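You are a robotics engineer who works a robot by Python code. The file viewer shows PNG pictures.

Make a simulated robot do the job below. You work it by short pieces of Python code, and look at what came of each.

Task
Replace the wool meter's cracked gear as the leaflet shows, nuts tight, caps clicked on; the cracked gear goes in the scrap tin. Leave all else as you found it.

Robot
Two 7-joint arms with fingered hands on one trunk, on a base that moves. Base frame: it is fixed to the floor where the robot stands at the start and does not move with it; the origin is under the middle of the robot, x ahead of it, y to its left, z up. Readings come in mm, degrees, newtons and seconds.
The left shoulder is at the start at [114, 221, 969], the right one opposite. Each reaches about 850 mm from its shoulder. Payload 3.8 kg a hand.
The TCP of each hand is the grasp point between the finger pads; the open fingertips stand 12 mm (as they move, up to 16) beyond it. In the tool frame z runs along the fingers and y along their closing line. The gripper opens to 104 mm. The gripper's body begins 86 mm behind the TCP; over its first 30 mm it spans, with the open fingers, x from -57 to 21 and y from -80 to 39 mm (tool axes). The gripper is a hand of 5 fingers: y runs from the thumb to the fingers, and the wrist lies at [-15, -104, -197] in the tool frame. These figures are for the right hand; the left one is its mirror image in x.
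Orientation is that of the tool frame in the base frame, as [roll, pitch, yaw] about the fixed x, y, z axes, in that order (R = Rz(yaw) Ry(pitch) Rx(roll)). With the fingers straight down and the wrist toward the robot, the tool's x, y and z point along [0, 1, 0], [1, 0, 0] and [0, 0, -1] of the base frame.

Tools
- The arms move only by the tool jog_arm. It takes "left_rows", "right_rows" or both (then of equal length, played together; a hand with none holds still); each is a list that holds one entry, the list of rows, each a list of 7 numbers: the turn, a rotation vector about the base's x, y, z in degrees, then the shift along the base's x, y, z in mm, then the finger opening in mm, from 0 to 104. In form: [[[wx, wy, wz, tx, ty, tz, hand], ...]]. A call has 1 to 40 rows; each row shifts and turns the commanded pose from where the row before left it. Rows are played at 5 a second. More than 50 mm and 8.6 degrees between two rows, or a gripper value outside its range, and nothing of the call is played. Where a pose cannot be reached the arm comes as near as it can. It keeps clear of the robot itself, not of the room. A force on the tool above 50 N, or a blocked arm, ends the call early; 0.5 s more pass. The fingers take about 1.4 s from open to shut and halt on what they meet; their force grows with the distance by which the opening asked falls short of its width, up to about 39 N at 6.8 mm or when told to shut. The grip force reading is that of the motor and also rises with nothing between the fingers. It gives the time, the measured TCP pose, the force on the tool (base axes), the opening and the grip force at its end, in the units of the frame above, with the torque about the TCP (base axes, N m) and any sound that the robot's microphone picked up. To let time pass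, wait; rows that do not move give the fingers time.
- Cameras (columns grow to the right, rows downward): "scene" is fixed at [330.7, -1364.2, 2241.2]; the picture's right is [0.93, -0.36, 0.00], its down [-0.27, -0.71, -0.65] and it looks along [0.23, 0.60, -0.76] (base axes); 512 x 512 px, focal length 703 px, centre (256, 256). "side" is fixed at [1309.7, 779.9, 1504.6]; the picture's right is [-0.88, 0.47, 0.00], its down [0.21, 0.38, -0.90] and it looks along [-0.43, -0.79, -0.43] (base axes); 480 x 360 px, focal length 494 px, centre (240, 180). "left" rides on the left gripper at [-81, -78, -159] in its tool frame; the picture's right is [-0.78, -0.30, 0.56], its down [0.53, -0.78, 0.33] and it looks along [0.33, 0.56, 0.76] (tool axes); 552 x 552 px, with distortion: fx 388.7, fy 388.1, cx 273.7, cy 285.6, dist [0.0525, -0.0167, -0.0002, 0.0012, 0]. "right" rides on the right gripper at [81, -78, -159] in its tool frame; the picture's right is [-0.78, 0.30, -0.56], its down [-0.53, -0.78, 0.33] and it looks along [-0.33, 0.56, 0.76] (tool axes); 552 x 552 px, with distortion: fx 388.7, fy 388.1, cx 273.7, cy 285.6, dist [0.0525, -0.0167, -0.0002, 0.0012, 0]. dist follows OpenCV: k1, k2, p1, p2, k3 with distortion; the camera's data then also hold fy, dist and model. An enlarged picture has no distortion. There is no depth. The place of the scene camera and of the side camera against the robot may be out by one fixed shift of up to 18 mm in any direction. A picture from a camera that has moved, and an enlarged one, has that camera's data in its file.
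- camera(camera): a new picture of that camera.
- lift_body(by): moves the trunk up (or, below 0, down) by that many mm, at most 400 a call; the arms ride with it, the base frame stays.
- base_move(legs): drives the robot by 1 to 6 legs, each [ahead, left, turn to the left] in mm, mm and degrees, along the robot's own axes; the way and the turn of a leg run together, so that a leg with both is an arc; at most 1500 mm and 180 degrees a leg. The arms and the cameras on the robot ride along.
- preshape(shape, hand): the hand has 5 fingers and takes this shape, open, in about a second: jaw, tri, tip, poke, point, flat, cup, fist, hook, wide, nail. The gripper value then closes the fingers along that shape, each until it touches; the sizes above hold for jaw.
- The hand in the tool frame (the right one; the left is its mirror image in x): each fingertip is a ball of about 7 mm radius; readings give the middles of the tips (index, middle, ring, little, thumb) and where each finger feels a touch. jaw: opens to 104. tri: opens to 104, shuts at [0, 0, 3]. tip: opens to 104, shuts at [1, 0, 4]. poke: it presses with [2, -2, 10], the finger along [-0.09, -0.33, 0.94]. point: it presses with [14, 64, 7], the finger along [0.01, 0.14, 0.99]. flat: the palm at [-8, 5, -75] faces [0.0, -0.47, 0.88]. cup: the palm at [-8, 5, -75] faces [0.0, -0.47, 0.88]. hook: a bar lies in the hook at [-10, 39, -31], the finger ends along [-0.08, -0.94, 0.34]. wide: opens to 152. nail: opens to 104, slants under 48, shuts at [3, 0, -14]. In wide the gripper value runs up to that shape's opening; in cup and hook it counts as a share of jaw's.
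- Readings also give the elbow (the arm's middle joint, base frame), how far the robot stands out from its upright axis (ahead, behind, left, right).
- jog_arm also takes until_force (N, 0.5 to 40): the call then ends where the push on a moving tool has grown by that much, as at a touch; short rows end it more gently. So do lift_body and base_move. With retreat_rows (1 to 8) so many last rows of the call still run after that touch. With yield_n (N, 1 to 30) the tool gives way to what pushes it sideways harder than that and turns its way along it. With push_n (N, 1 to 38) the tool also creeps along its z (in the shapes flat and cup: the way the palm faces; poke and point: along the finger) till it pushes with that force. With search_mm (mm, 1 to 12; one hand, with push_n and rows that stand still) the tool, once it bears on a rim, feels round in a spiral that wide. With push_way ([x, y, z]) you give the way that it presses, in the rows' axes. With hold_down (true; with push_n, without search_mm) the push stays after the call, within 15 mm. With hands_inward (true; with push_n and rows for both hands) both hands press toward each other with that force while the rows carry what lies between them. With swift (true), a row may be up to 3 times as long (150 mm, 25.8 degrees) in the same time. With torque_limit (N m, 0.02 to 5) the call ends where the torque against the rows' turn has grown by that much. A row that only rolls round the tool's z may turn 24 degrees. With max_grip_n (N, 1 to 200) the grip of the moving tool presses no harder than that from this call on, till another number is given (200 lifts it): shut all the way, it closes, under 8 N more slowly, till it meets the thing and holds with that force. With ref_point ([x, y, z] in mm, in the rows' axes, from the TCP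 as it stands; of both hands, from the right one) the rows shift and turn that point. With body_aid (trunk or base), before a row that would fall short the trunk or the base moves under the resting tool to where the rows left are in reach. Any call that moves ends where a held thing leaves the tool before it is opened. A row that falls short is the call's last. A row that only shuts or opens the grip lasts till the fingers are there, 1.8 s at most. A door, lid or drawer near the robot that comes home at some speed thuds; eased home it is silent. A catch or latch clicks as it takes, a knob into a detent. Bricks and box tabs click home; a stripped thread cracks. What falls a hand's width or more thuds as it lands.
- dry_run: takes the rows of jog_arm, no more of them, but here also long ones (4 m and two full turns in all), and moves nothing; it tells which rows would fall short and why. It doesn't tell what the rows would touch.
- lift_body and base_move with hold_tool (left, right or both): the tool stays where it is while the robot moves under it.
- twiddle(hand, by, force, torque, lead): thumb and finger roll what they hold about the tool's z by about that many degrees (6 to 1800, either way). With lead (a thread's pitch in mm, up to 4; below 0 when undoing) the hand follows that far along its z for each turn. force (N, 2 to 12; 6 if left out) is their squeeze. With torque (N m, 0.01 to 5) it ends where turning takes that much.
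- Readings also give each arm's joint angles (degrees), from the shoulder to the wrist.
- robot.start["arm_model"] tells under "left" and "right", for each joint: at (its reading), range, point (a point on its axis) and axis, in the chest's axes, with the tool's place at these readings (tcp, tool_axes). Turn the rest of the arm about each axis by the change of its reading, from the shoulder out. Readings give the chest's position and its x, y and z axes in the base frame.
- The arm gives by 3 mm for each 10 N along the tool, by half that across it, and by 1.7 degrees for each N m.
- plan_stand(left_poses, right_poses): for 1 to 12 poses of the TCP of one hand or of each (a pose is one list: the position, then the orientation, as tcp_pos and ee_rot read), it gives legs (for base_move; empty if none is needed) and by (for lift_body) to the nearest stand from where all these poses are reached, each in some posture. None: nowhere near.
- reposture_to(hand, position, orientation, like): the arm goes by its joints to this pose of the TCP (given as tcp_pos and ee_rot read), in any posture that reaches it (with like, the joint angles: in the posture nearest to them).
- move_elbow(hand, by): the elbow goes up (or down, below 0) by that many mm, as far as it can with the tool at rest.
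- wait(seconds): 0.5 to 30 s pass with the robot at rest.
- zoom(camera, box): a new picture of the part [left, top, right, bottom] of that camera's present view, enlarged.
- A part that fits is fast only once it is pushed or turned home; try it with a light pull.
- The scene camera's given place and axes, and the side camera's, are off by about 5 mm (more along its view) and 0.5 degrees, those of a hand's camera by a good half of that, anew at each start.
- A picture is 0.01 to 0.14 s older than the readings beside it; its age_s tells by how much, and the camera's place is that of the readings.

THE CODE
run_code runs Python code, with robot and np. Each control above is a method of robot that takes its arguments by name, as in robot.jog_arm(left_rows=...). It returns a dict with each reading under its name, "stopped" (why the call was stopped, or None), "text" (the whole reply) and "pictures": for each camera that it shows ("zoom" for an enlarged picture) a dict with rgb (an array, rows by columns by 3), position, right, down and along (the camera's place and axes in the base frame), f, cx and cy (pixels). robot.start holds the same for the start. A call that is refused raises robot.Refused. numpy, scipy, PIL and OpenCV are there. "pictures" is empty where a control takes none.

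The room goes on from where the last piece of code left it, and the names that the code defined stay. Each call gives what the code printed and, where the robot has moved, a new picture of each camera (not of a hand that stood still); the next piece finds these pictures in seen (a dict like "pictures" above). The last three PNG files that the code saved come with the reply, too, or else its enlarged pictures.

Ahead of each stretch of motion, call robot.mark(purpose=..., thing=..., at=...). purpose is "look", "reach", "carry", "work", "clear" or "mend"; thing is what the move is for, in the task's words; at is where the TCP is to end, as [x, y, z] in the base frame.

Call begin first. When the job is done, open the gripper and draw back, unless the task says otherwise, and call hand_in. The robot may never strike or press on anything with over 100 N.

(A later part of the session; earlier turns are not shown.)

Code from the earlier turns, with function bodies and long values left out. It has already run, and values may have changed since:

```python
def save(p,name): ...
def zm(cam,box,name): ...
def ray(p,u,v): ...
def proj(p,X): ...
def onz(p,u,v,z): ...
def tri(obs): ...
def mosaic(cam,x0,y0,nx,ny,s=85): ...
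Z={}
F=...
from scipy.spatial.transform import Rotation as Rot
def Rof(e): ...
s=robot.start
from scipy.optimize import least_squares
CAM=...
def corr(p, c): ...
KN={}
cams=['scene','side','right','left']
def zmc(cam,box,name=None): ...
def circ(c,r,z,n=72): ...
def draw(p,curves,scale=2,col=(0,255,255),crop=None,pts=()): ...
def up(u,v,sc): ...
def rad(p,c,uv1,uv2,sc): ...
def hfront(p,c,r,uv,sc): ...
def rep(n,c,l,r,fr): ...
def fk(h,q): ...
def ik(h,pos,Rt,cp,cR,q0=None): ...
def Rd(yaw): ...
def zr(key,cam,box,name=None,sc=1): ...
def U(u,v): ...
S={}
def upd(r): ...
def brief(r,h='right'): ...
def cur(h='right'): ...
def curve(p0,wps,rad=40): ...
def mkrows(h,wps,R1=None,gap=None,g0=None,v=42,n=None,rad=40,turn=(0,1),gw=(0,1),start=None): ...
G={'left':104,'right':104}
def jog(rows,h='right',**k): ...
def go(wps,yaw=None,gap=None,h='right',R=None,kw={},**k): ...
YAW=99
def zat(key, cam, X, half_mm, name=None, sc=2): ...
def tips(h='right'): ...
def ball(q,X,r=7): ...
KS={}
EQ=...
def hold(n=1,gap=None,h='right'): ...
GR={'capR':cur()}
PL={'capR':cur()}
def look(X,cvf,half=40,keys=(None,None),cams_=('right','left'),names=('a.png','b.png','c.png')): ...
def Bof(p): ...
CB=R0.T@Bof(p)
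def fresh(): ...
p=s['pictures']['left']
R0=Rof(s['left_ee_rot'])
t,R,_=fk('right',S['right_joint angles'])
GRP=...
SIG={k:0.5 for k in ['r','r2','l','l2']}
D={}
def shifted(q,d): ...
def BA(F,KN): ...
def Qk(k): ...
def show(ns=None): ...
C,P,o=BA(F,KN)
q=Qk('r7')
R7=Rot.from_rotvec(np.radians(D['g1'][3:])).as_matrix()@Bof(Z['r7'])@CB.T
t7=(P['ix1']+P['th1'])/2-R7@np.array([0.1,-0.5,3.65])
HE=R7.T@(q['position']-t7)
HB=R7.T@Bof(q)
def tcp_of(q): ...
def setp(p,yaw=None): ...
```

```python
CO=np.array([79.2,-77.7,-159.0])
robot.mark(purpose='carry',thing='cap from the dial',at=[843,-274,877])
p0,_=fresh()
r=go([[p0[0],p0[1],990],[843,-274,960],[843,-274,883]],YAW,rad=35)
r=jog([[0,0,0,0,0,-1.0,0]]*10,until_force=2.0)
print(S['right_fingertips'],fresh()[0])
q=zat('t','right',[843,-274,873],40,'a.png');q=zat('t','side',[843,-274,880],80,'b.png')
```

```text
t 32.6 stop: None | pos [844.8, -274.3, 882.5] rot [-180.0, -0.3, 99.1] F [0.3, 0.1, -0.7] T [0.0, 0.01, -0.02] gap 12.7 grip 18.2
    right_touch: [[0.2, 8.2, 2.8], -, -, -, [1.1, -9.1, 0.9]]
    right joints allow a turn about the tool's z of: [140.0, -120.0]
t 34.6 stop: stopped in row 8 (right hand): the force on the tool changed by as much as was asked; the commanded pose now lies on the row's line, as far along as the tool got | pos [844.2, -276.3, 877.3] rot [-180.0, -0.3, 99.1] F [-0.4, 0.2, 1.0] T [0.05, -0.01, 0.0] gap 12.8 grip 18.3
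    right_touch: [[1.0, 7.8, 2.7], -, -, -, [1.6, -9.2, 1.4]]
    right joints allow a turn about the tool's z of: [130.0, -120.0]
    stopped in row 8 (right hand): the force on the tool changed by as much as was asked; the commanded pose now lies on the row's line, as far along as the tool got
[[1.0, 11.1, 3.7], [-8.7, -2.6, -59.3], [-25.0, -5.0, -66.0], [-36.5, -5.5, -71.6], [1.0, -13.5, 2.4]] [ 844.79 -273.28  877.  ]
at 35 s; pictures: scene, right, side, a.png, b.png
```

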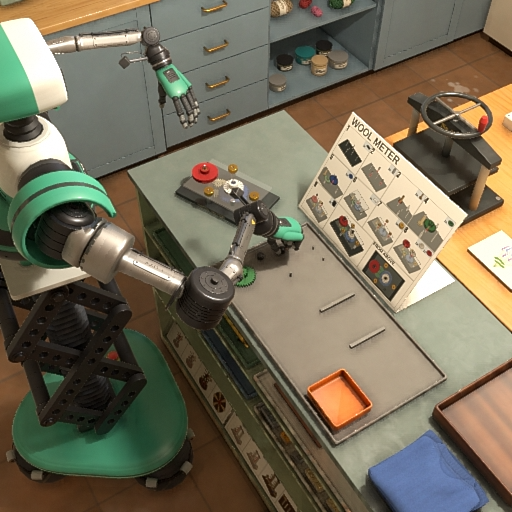

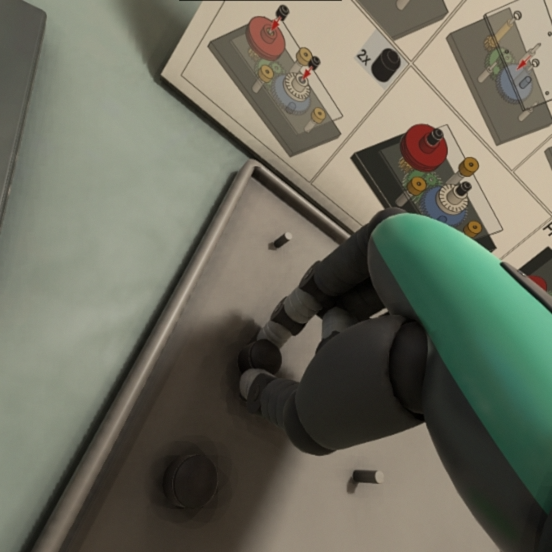

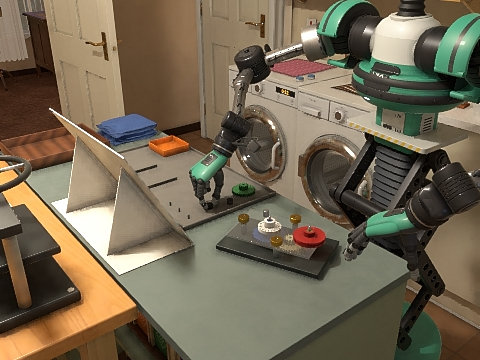

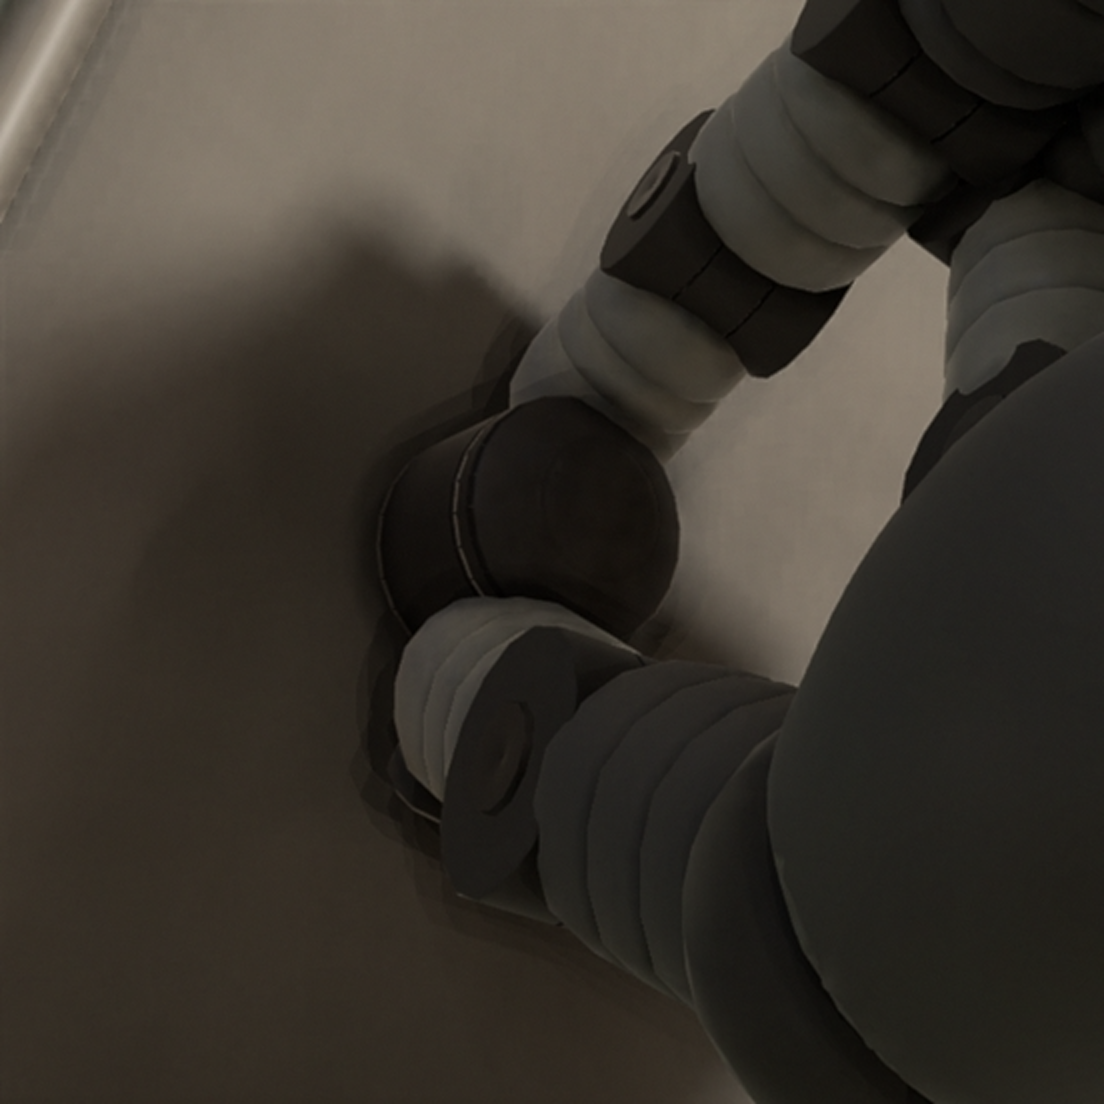

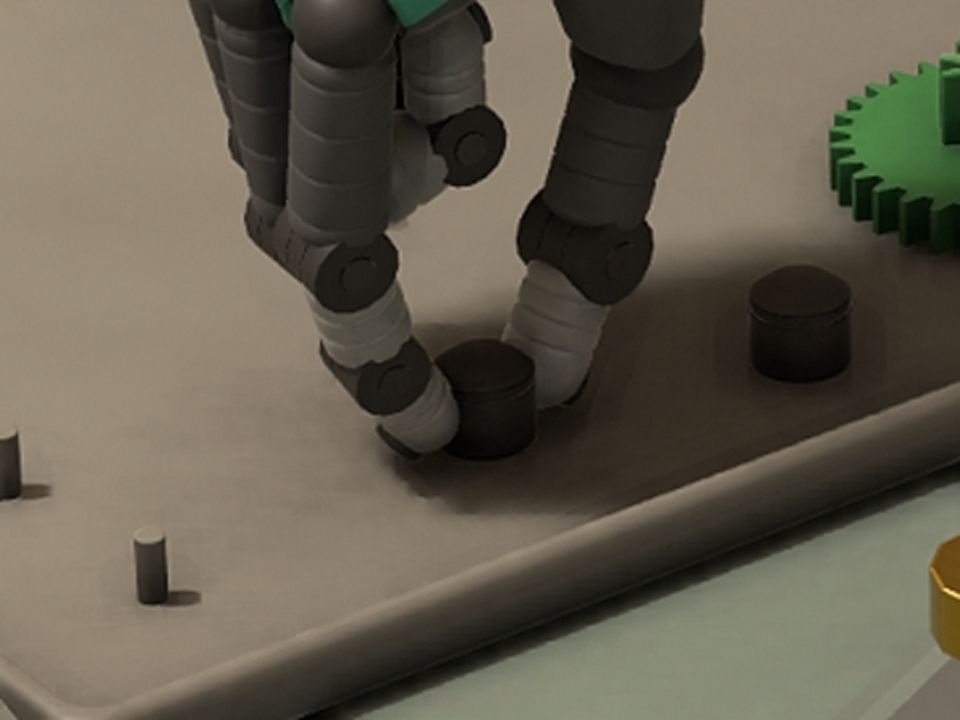

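```python
EST={'p':np.array([844.3,-274.6,877.1]),'R':Rd(YAW)}
def camtcp():
    p=robot.camera(camera='right')['pictures']['right'];R=Bof(p)@CB.T;return p['position']-R@CO,R
def cur(h='right'):
    if h=='right': return EST['p'].copy(),EST['R'].copy()
    return np.array(S[h+'_tcp_pos'],float),Rof(S[h+'_ee_rot'])
def fuse(w,wz=None,wr=0.3):
    t,R=camtcp();m=(t+np.array(S['right_tcp_pos']))/2
    d=m-EST['p'];EST['p']=EST['p']+d*np.array([w,w,w if wz is None else wz])
    dr=Rot.from_matrix(Rof(S['right_ee_rot'])@EST['R'].T).as_rotvec();EST['R']=Rot.from_rotvec(dr*wr).as_matrix()@EST['R']
    print('   est',EST['p'],'meas',m,'rot',Rot.from_matrix(EST['R']).as_euler('xyz',degrees=True))
def jog(rows,h='right',**k):
    r=robot.jog_arm(**{h+'_rows':[rows]},**k);G[h]=rows[-1][6];brief(r,h)
    if h=='right':
        for w in rows:
            EST['p']=EST['p']+np.array(w[3:6]);EST['R']=Rot.from_rotvec(w[:3],degrees=True).as_matrix()@EST['R']
        vert=all(abs(w[3])+abs(w[4])<1e-6 for w in rows) and 'search_mm' not in k and 'yield_n' not in k
        if r['stopped'] or 'push_n' in k or 'yield_n' in k: fuse(0.25 if vert else 1,1,0.3 if all(abs(w[2])<1e-6 for w in rows) else 1)
        else: fuse(0.25)
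    return r
def brief(r,h='right'):
    upd(r)
    print('t',r.get('t'),'| pos',r.get(h+'_tcp_pos'),'rot',r.get(h+'_ee_rot'),'F',r.get(h+'_ft_force'),'T',r.get(h+'_torque'),'gap',r.get(h+'_finger_gap'),'grip',r.get(h+'_grasp_force'),'tips',[r[h+'_fingertips'][i] for i in (0,4)])
    known=('t:','left_','right_','trunk travel','robot x','stands out','chest ','left joints allow','right joints allow')
    for l in r['text'].split('\n'):
        if not l.startswith(known) or (l.startswith(h+'_') and not any(l.startswith(h+'_'+k) for k in('tcp_pos','ee_rot','ft_force:','torque','finger_gap','grasp_force','shape','fingertips','joint','elbow'))): print('   ',l)
    return r
PL['capD']=cur()
robot.mark(purpose='reach',thing='red wheel',at=[740.2,30.5,929])
p0,_=cur()
r=jog(hold(1,30)+mkrows('right',[[p0[0],p0[1],960],[740.2,30.5,995],[740.2,30.5,952]],Rd(YAW),42,g0=30,rad=35))
T=tips();c=P['pinR']
qq=look([739.5,31,935],lambda q:[ball(q,T[0],7.5),ball(q,T[4],7.5),circ(c,1.8,940.5),circ(c,13,929.3),circ(c,36,918.2)],45)
```

```text
t 38.7 | pos [742.2, 31.0, 951.5] rot [-180.0, -0.2, 99.1] F [0.1, 0.4, -0.1] T [0.0, 0.0, -0.04] gap 42.4 grip 0.1 tips [[-0.3, 28.3, 4.3], [-0.1, -28.7, 3.5]]
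   est [740.56  30.57 951.78] meas [741.64  30.79 951.13] rot [-180.     -0.06   99.03]
at 39 s; pictures: scene, right, side, a.png, b.png
```

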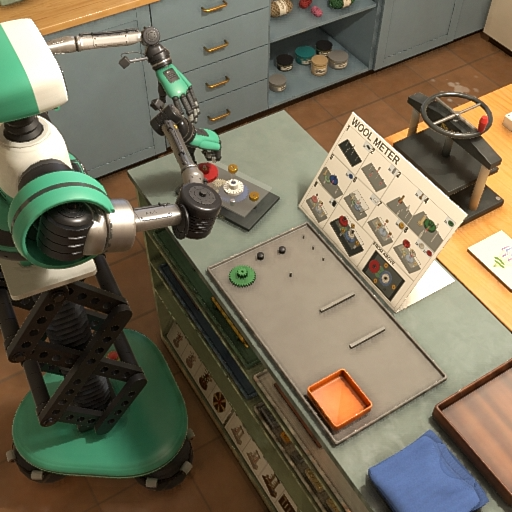

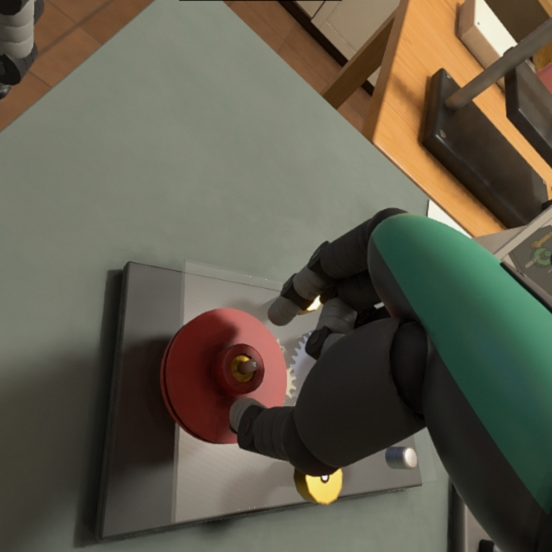

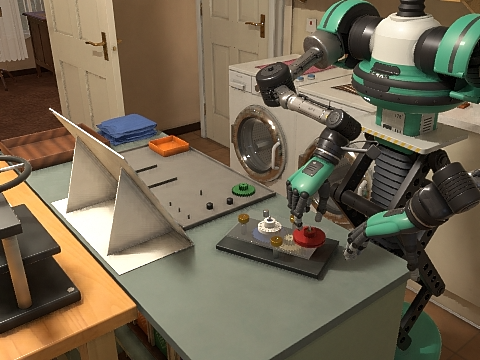

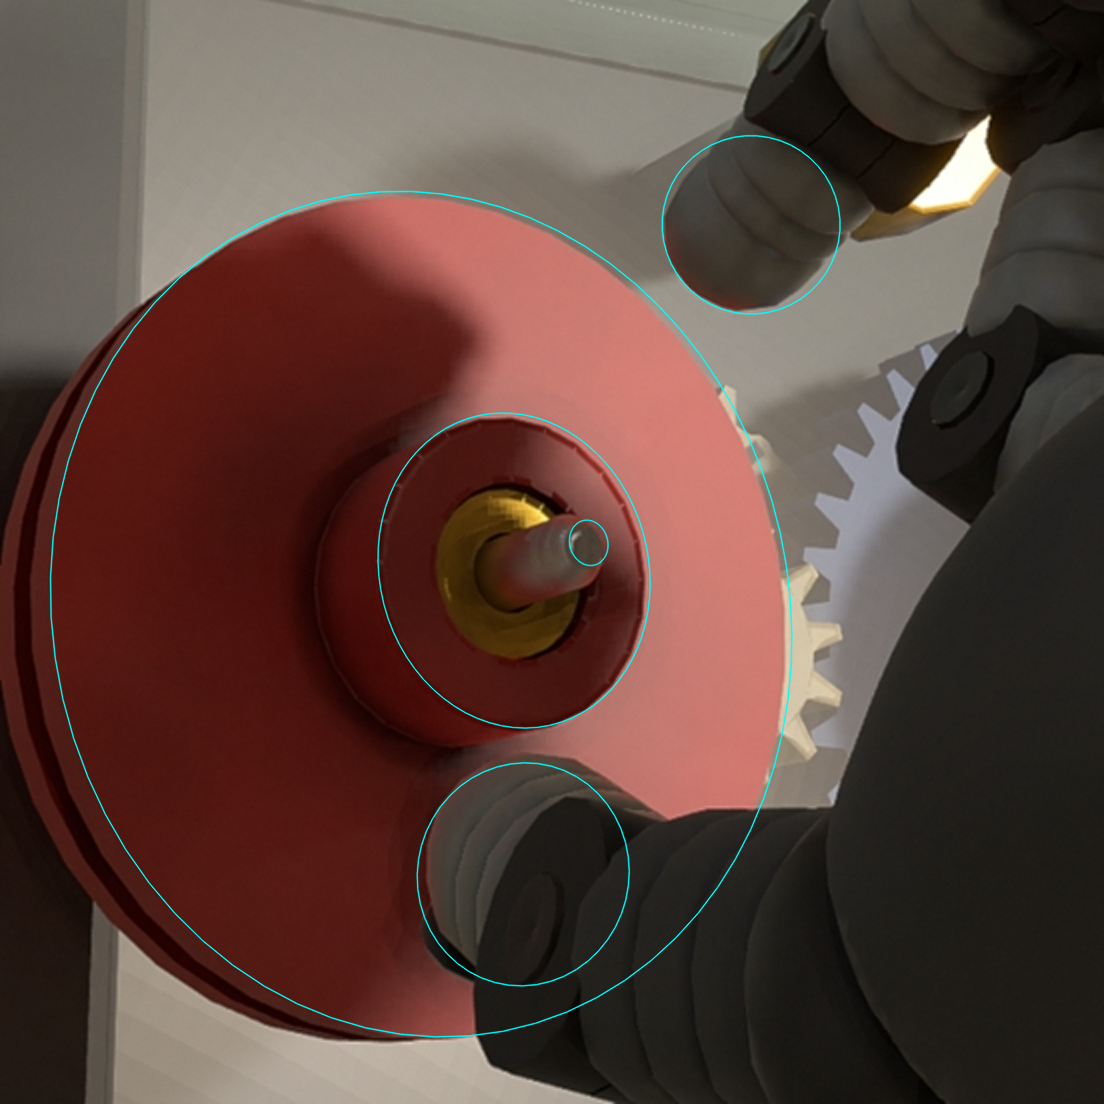

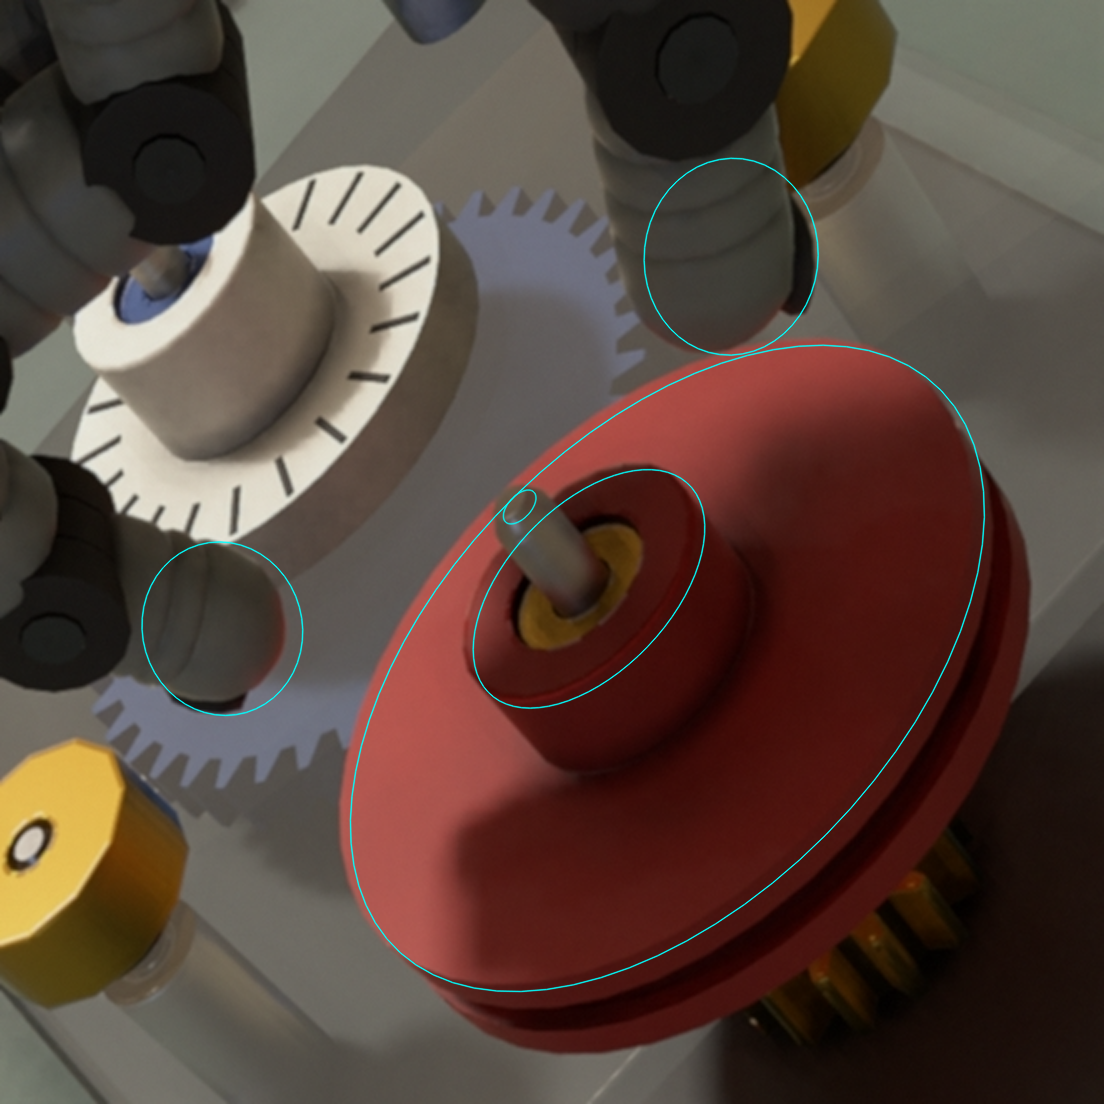

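```python
r=jog(mkrows('right',[[739.7,30.6,929.2]],Rd(YAW),36,v=9)+hold(1,0),max_grip_n=14)
GR['red']=cur()
robot.mark(purpose='carry',thing='red wheel',at=[742,-420,887])
r=jog([[0,0,0,0,0,z,0] for z in (1.5,2.5,4,5,5,5,5,5,5,4)],until_force=10)
qq=look([739.5,31,950],[],50,cams_=('right','left','side'))
```

```text
t 40.6 | pos [739.9, 29.7, 931.0] rot [179.6, -0.3, 99.0] F [0.6, 1.0, 5.9] T [0.01, -0.1, -0.04] gap 17.0 grip 4.5 tips [[0.7, 16.3, 5.3], [-0.5, -19.4, 3.3]]
    right_touch: [[2.6, 18.1, 12.4], -, -, -, [-0.6, -13.0, 3.4]]
   est [739.83  30.4  929.72] meas [740.22  29.81 931.27] rot [179.88  -0.09  99.  ]
t 42.9 | pos [738.5, 28.8, 971.9] rot [-180.0, -0.3, 99.0] F [0.1, -0.5, 0.2] T [0.0, -0.02, 0.01] gap 16.8 grip 13.9 tips [[0.6, 15.2, 3.6], [1.8, -18.2, 2.5]]
    right_touch: [[1.0, 11.2, 4.4], -, -, -, [0.8, -12.8, 2.9]]
   est [739.52  30.11 971.68] meas [738.6   29.24 971.57] rot [179.92  -0.15  99.  ]
at 43 s; pictures: scene, right, side, a.png, b.png, c.png
```

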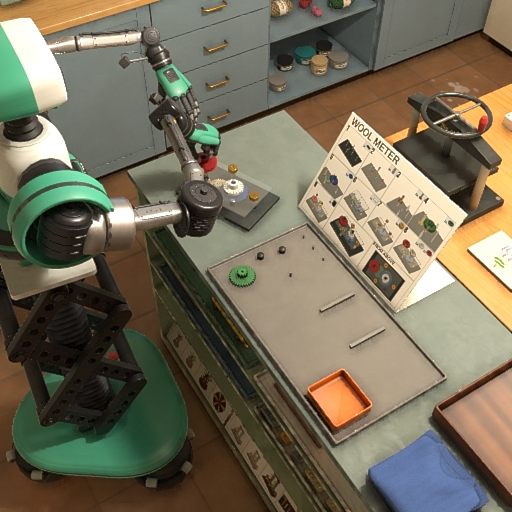

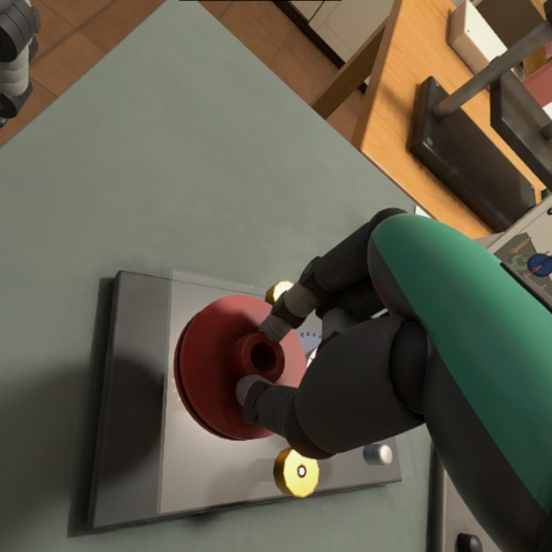

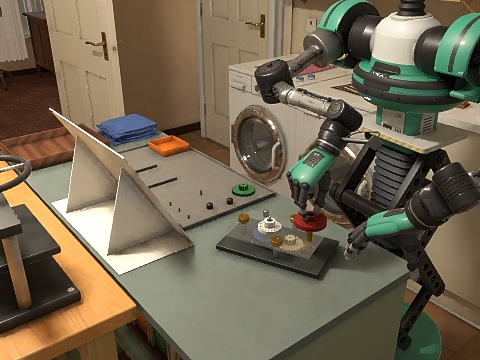

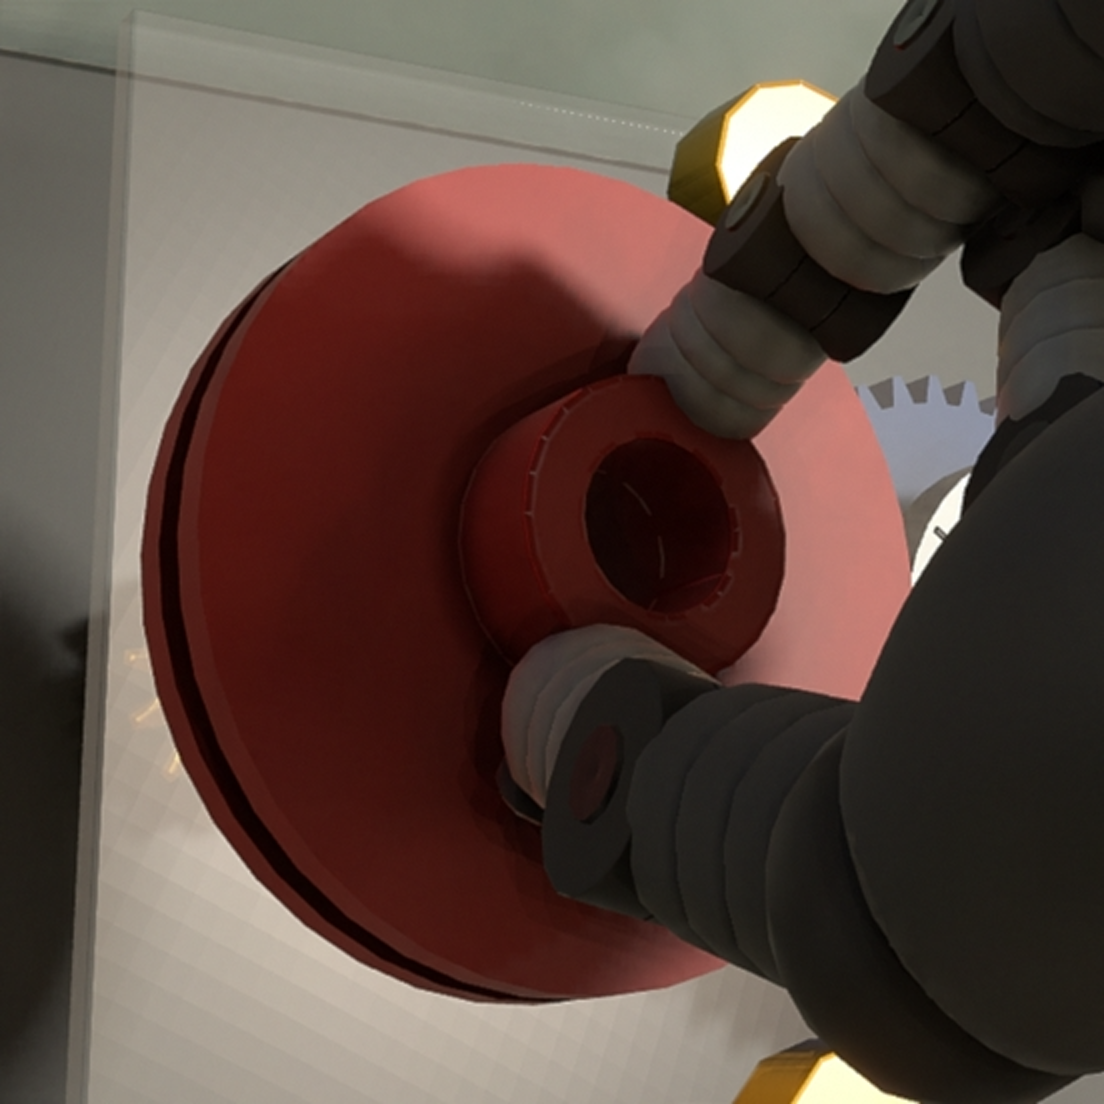

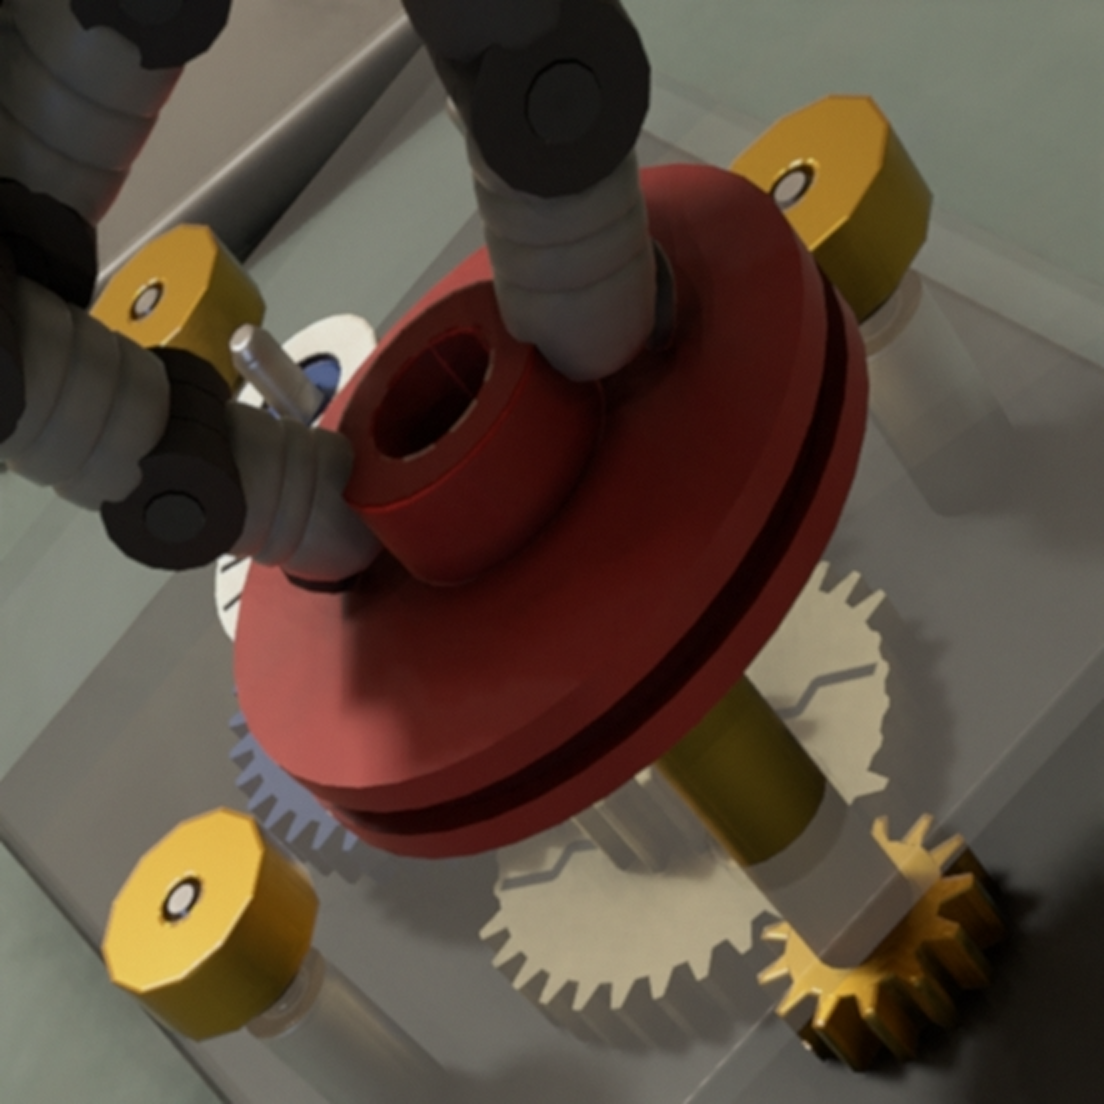

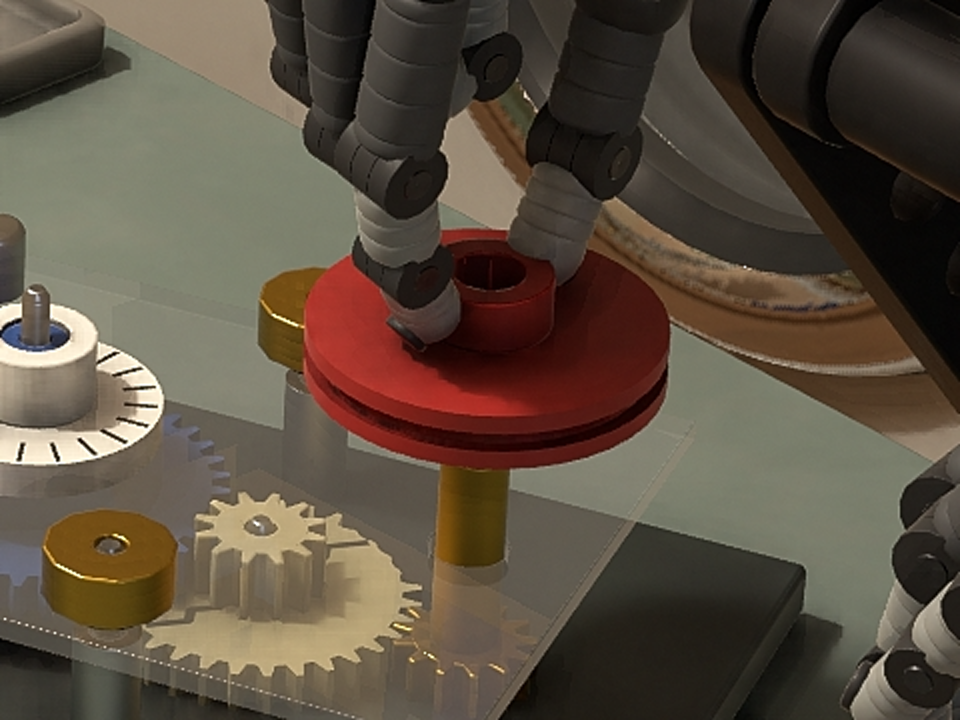

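```python
p0,_=cur()
r=go([[p0[0],p0[1],990],[745,-420,965],[745,-420,895]],YAW,rad=35)
r=jog([[0,0,0,0,0,-1.2,0]]*10,until_force=2.0)
PL['red']=cur()
q=zat('t','right',[745,-420,880],55,'a.png');q=zat('t','side',[745,-420,880],90,'b.png')
```

```text
t 46.5 | pos [746.2, -422.1, 894.5] rot [-179.9, -0.3, 99.0] F [0.7, 0.0, -0.8] T [0.05, -0.01, 0.01] gap 16.7 grip 14.0 tips [[0.3, 14.8, 4.7], [2.0, -17.6, 2.8]]
    right_touch: [[1.0, 12.2, 3.7], -, -, -, [2.7, -12.2, 2.6]]
   est [ 745.11 -420.42  894.85] meas [ 745.45 -421.68  894.41] rot [-179.97   -0.09   99.  ]
t 48.3 | pos [745.8, -421.3, 889.9] rot [179.9, -0.3, 99.1] F [-0.2, 0.6, 0.0] T [-0.01, -0.05, -0.02] gap 16.2 grip 14.4 tips [[0.3, 14.8, 4.7], [2.0, -17.6, 2.8]]
    right_touch: [[0.3, 13.0, 4.4], -, -, -, [1.6, -13.3, 2.9]]
    stopped in row 6 (right hand): the force on the tool changed by as much as was asked; the commanded pose now lies on the row's line, as far along as the tool got
   est [ 745.23 -420.4   889.83] meas [ 745.57 -420.36  889.83] rot [179.99  -0.15  99.03]
at 48 s; pictures: scene, right, side, a.png, b.png
```

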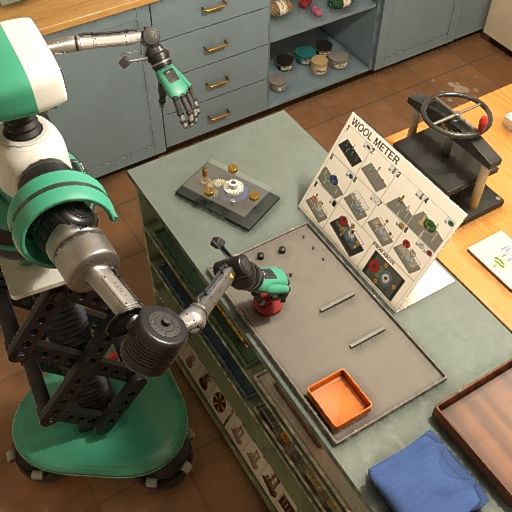

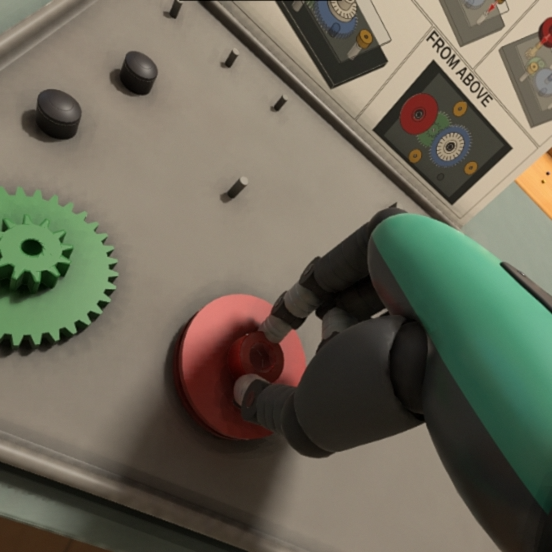

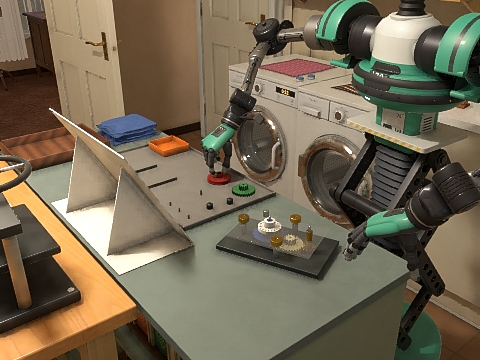

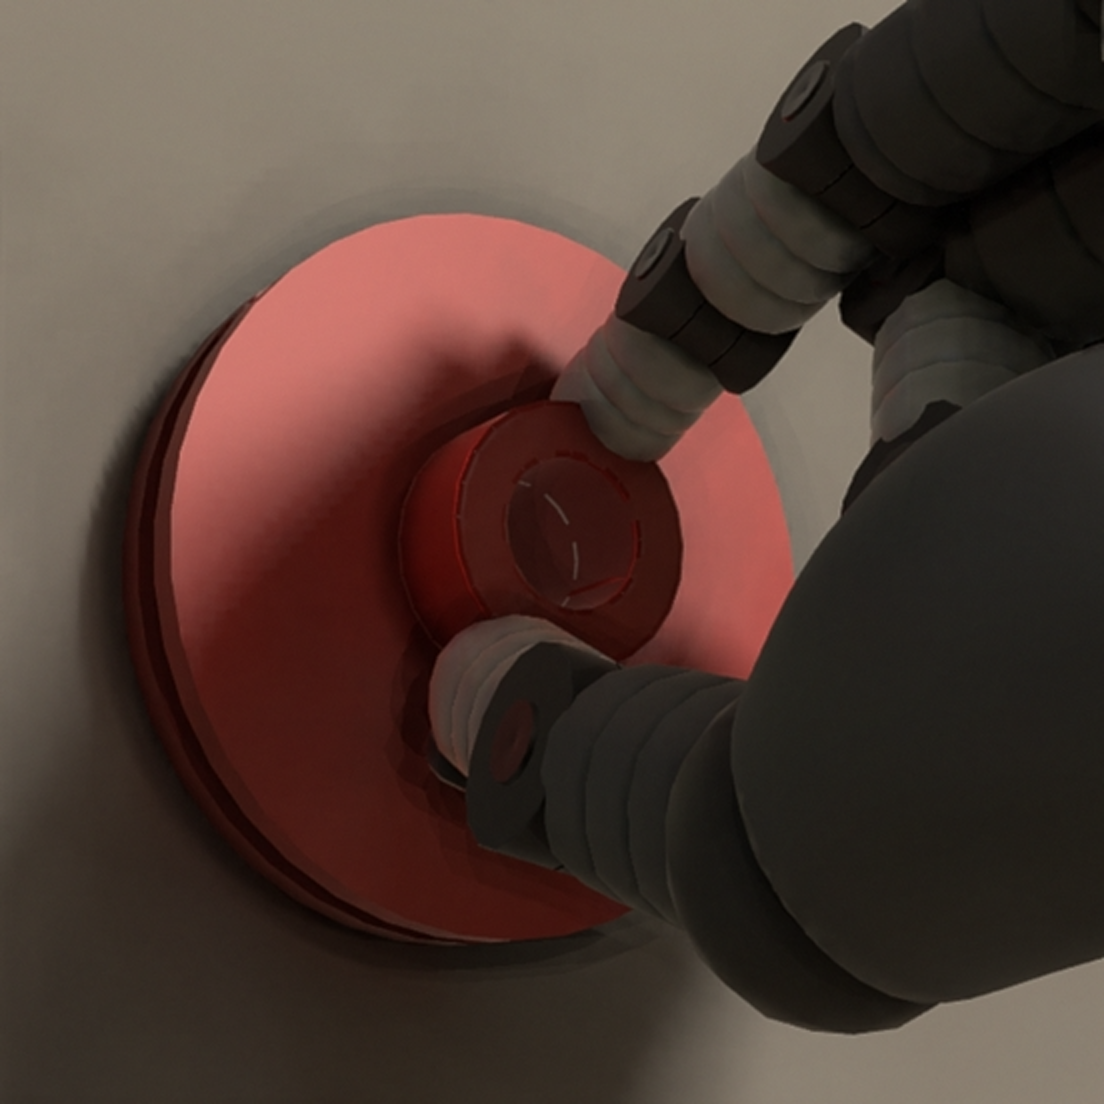

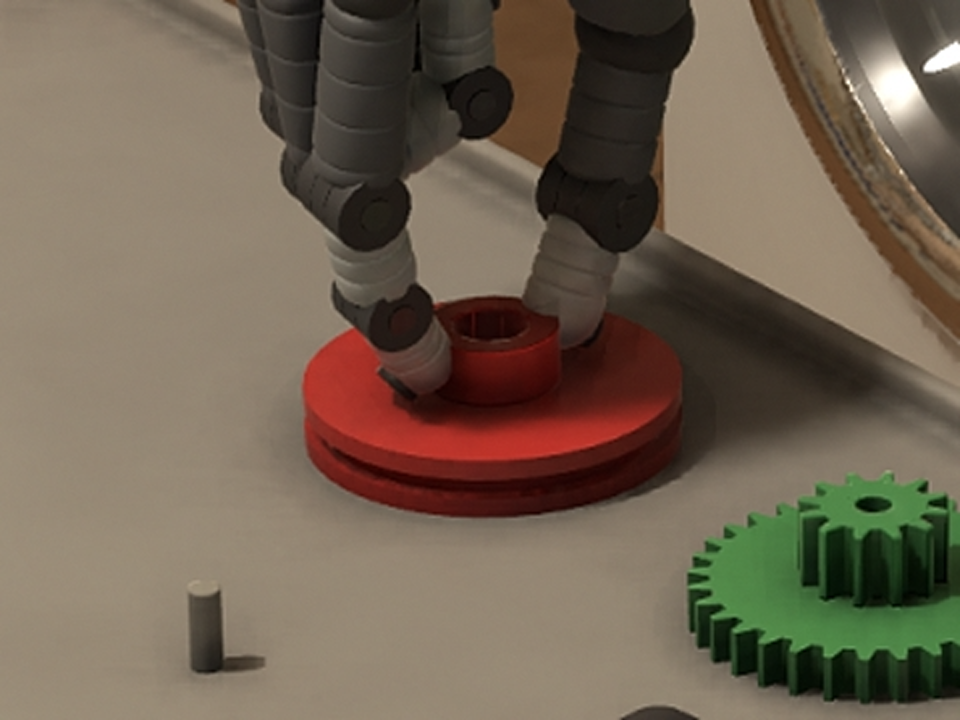

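```python
zr('r9','right',[0,0,300,300],'c.png',2);GRP['r9']='g4'
robot.mark(purpose='reach',thing='white dial',at=[794,-49,928.5])
p0,_=cur()
r=jog(hold(1,40)+mkrows('right',[[p0[0],p0[1],955],[794,-49,995],[794,-49,952]],Rd(YAW),42,g0=40,rad=35))
T=tips();c=P['capD']
qq=look([793,-49,935],lambda q:[ball(q,T[0],7.5),ball(q,T[4],7.5),circ(c,1.8,941.5),circ(c,13,930.5),circ(c,27,915)],45,keys=('r10','l7'))
```

```text
t 52.8 | pos [793.5, -50.0, 951.5] rot [-179.8, 0.1, 99.0] F [-0.3, -0.1, 0.3] T [-0.01, 0.02, -0.01] gap 41.5 grip 0.0 tips [[0.0, 27.7, 4.5], [0.2, -29.1, 2.5]]
   est [793.86 -49.06 951.97] meas [793.43 -49.25 951.87] rot [-179.94    0.03   99.  ]
at 53 s; pictures: scene, right, side, c.png, a.png, b.png
```

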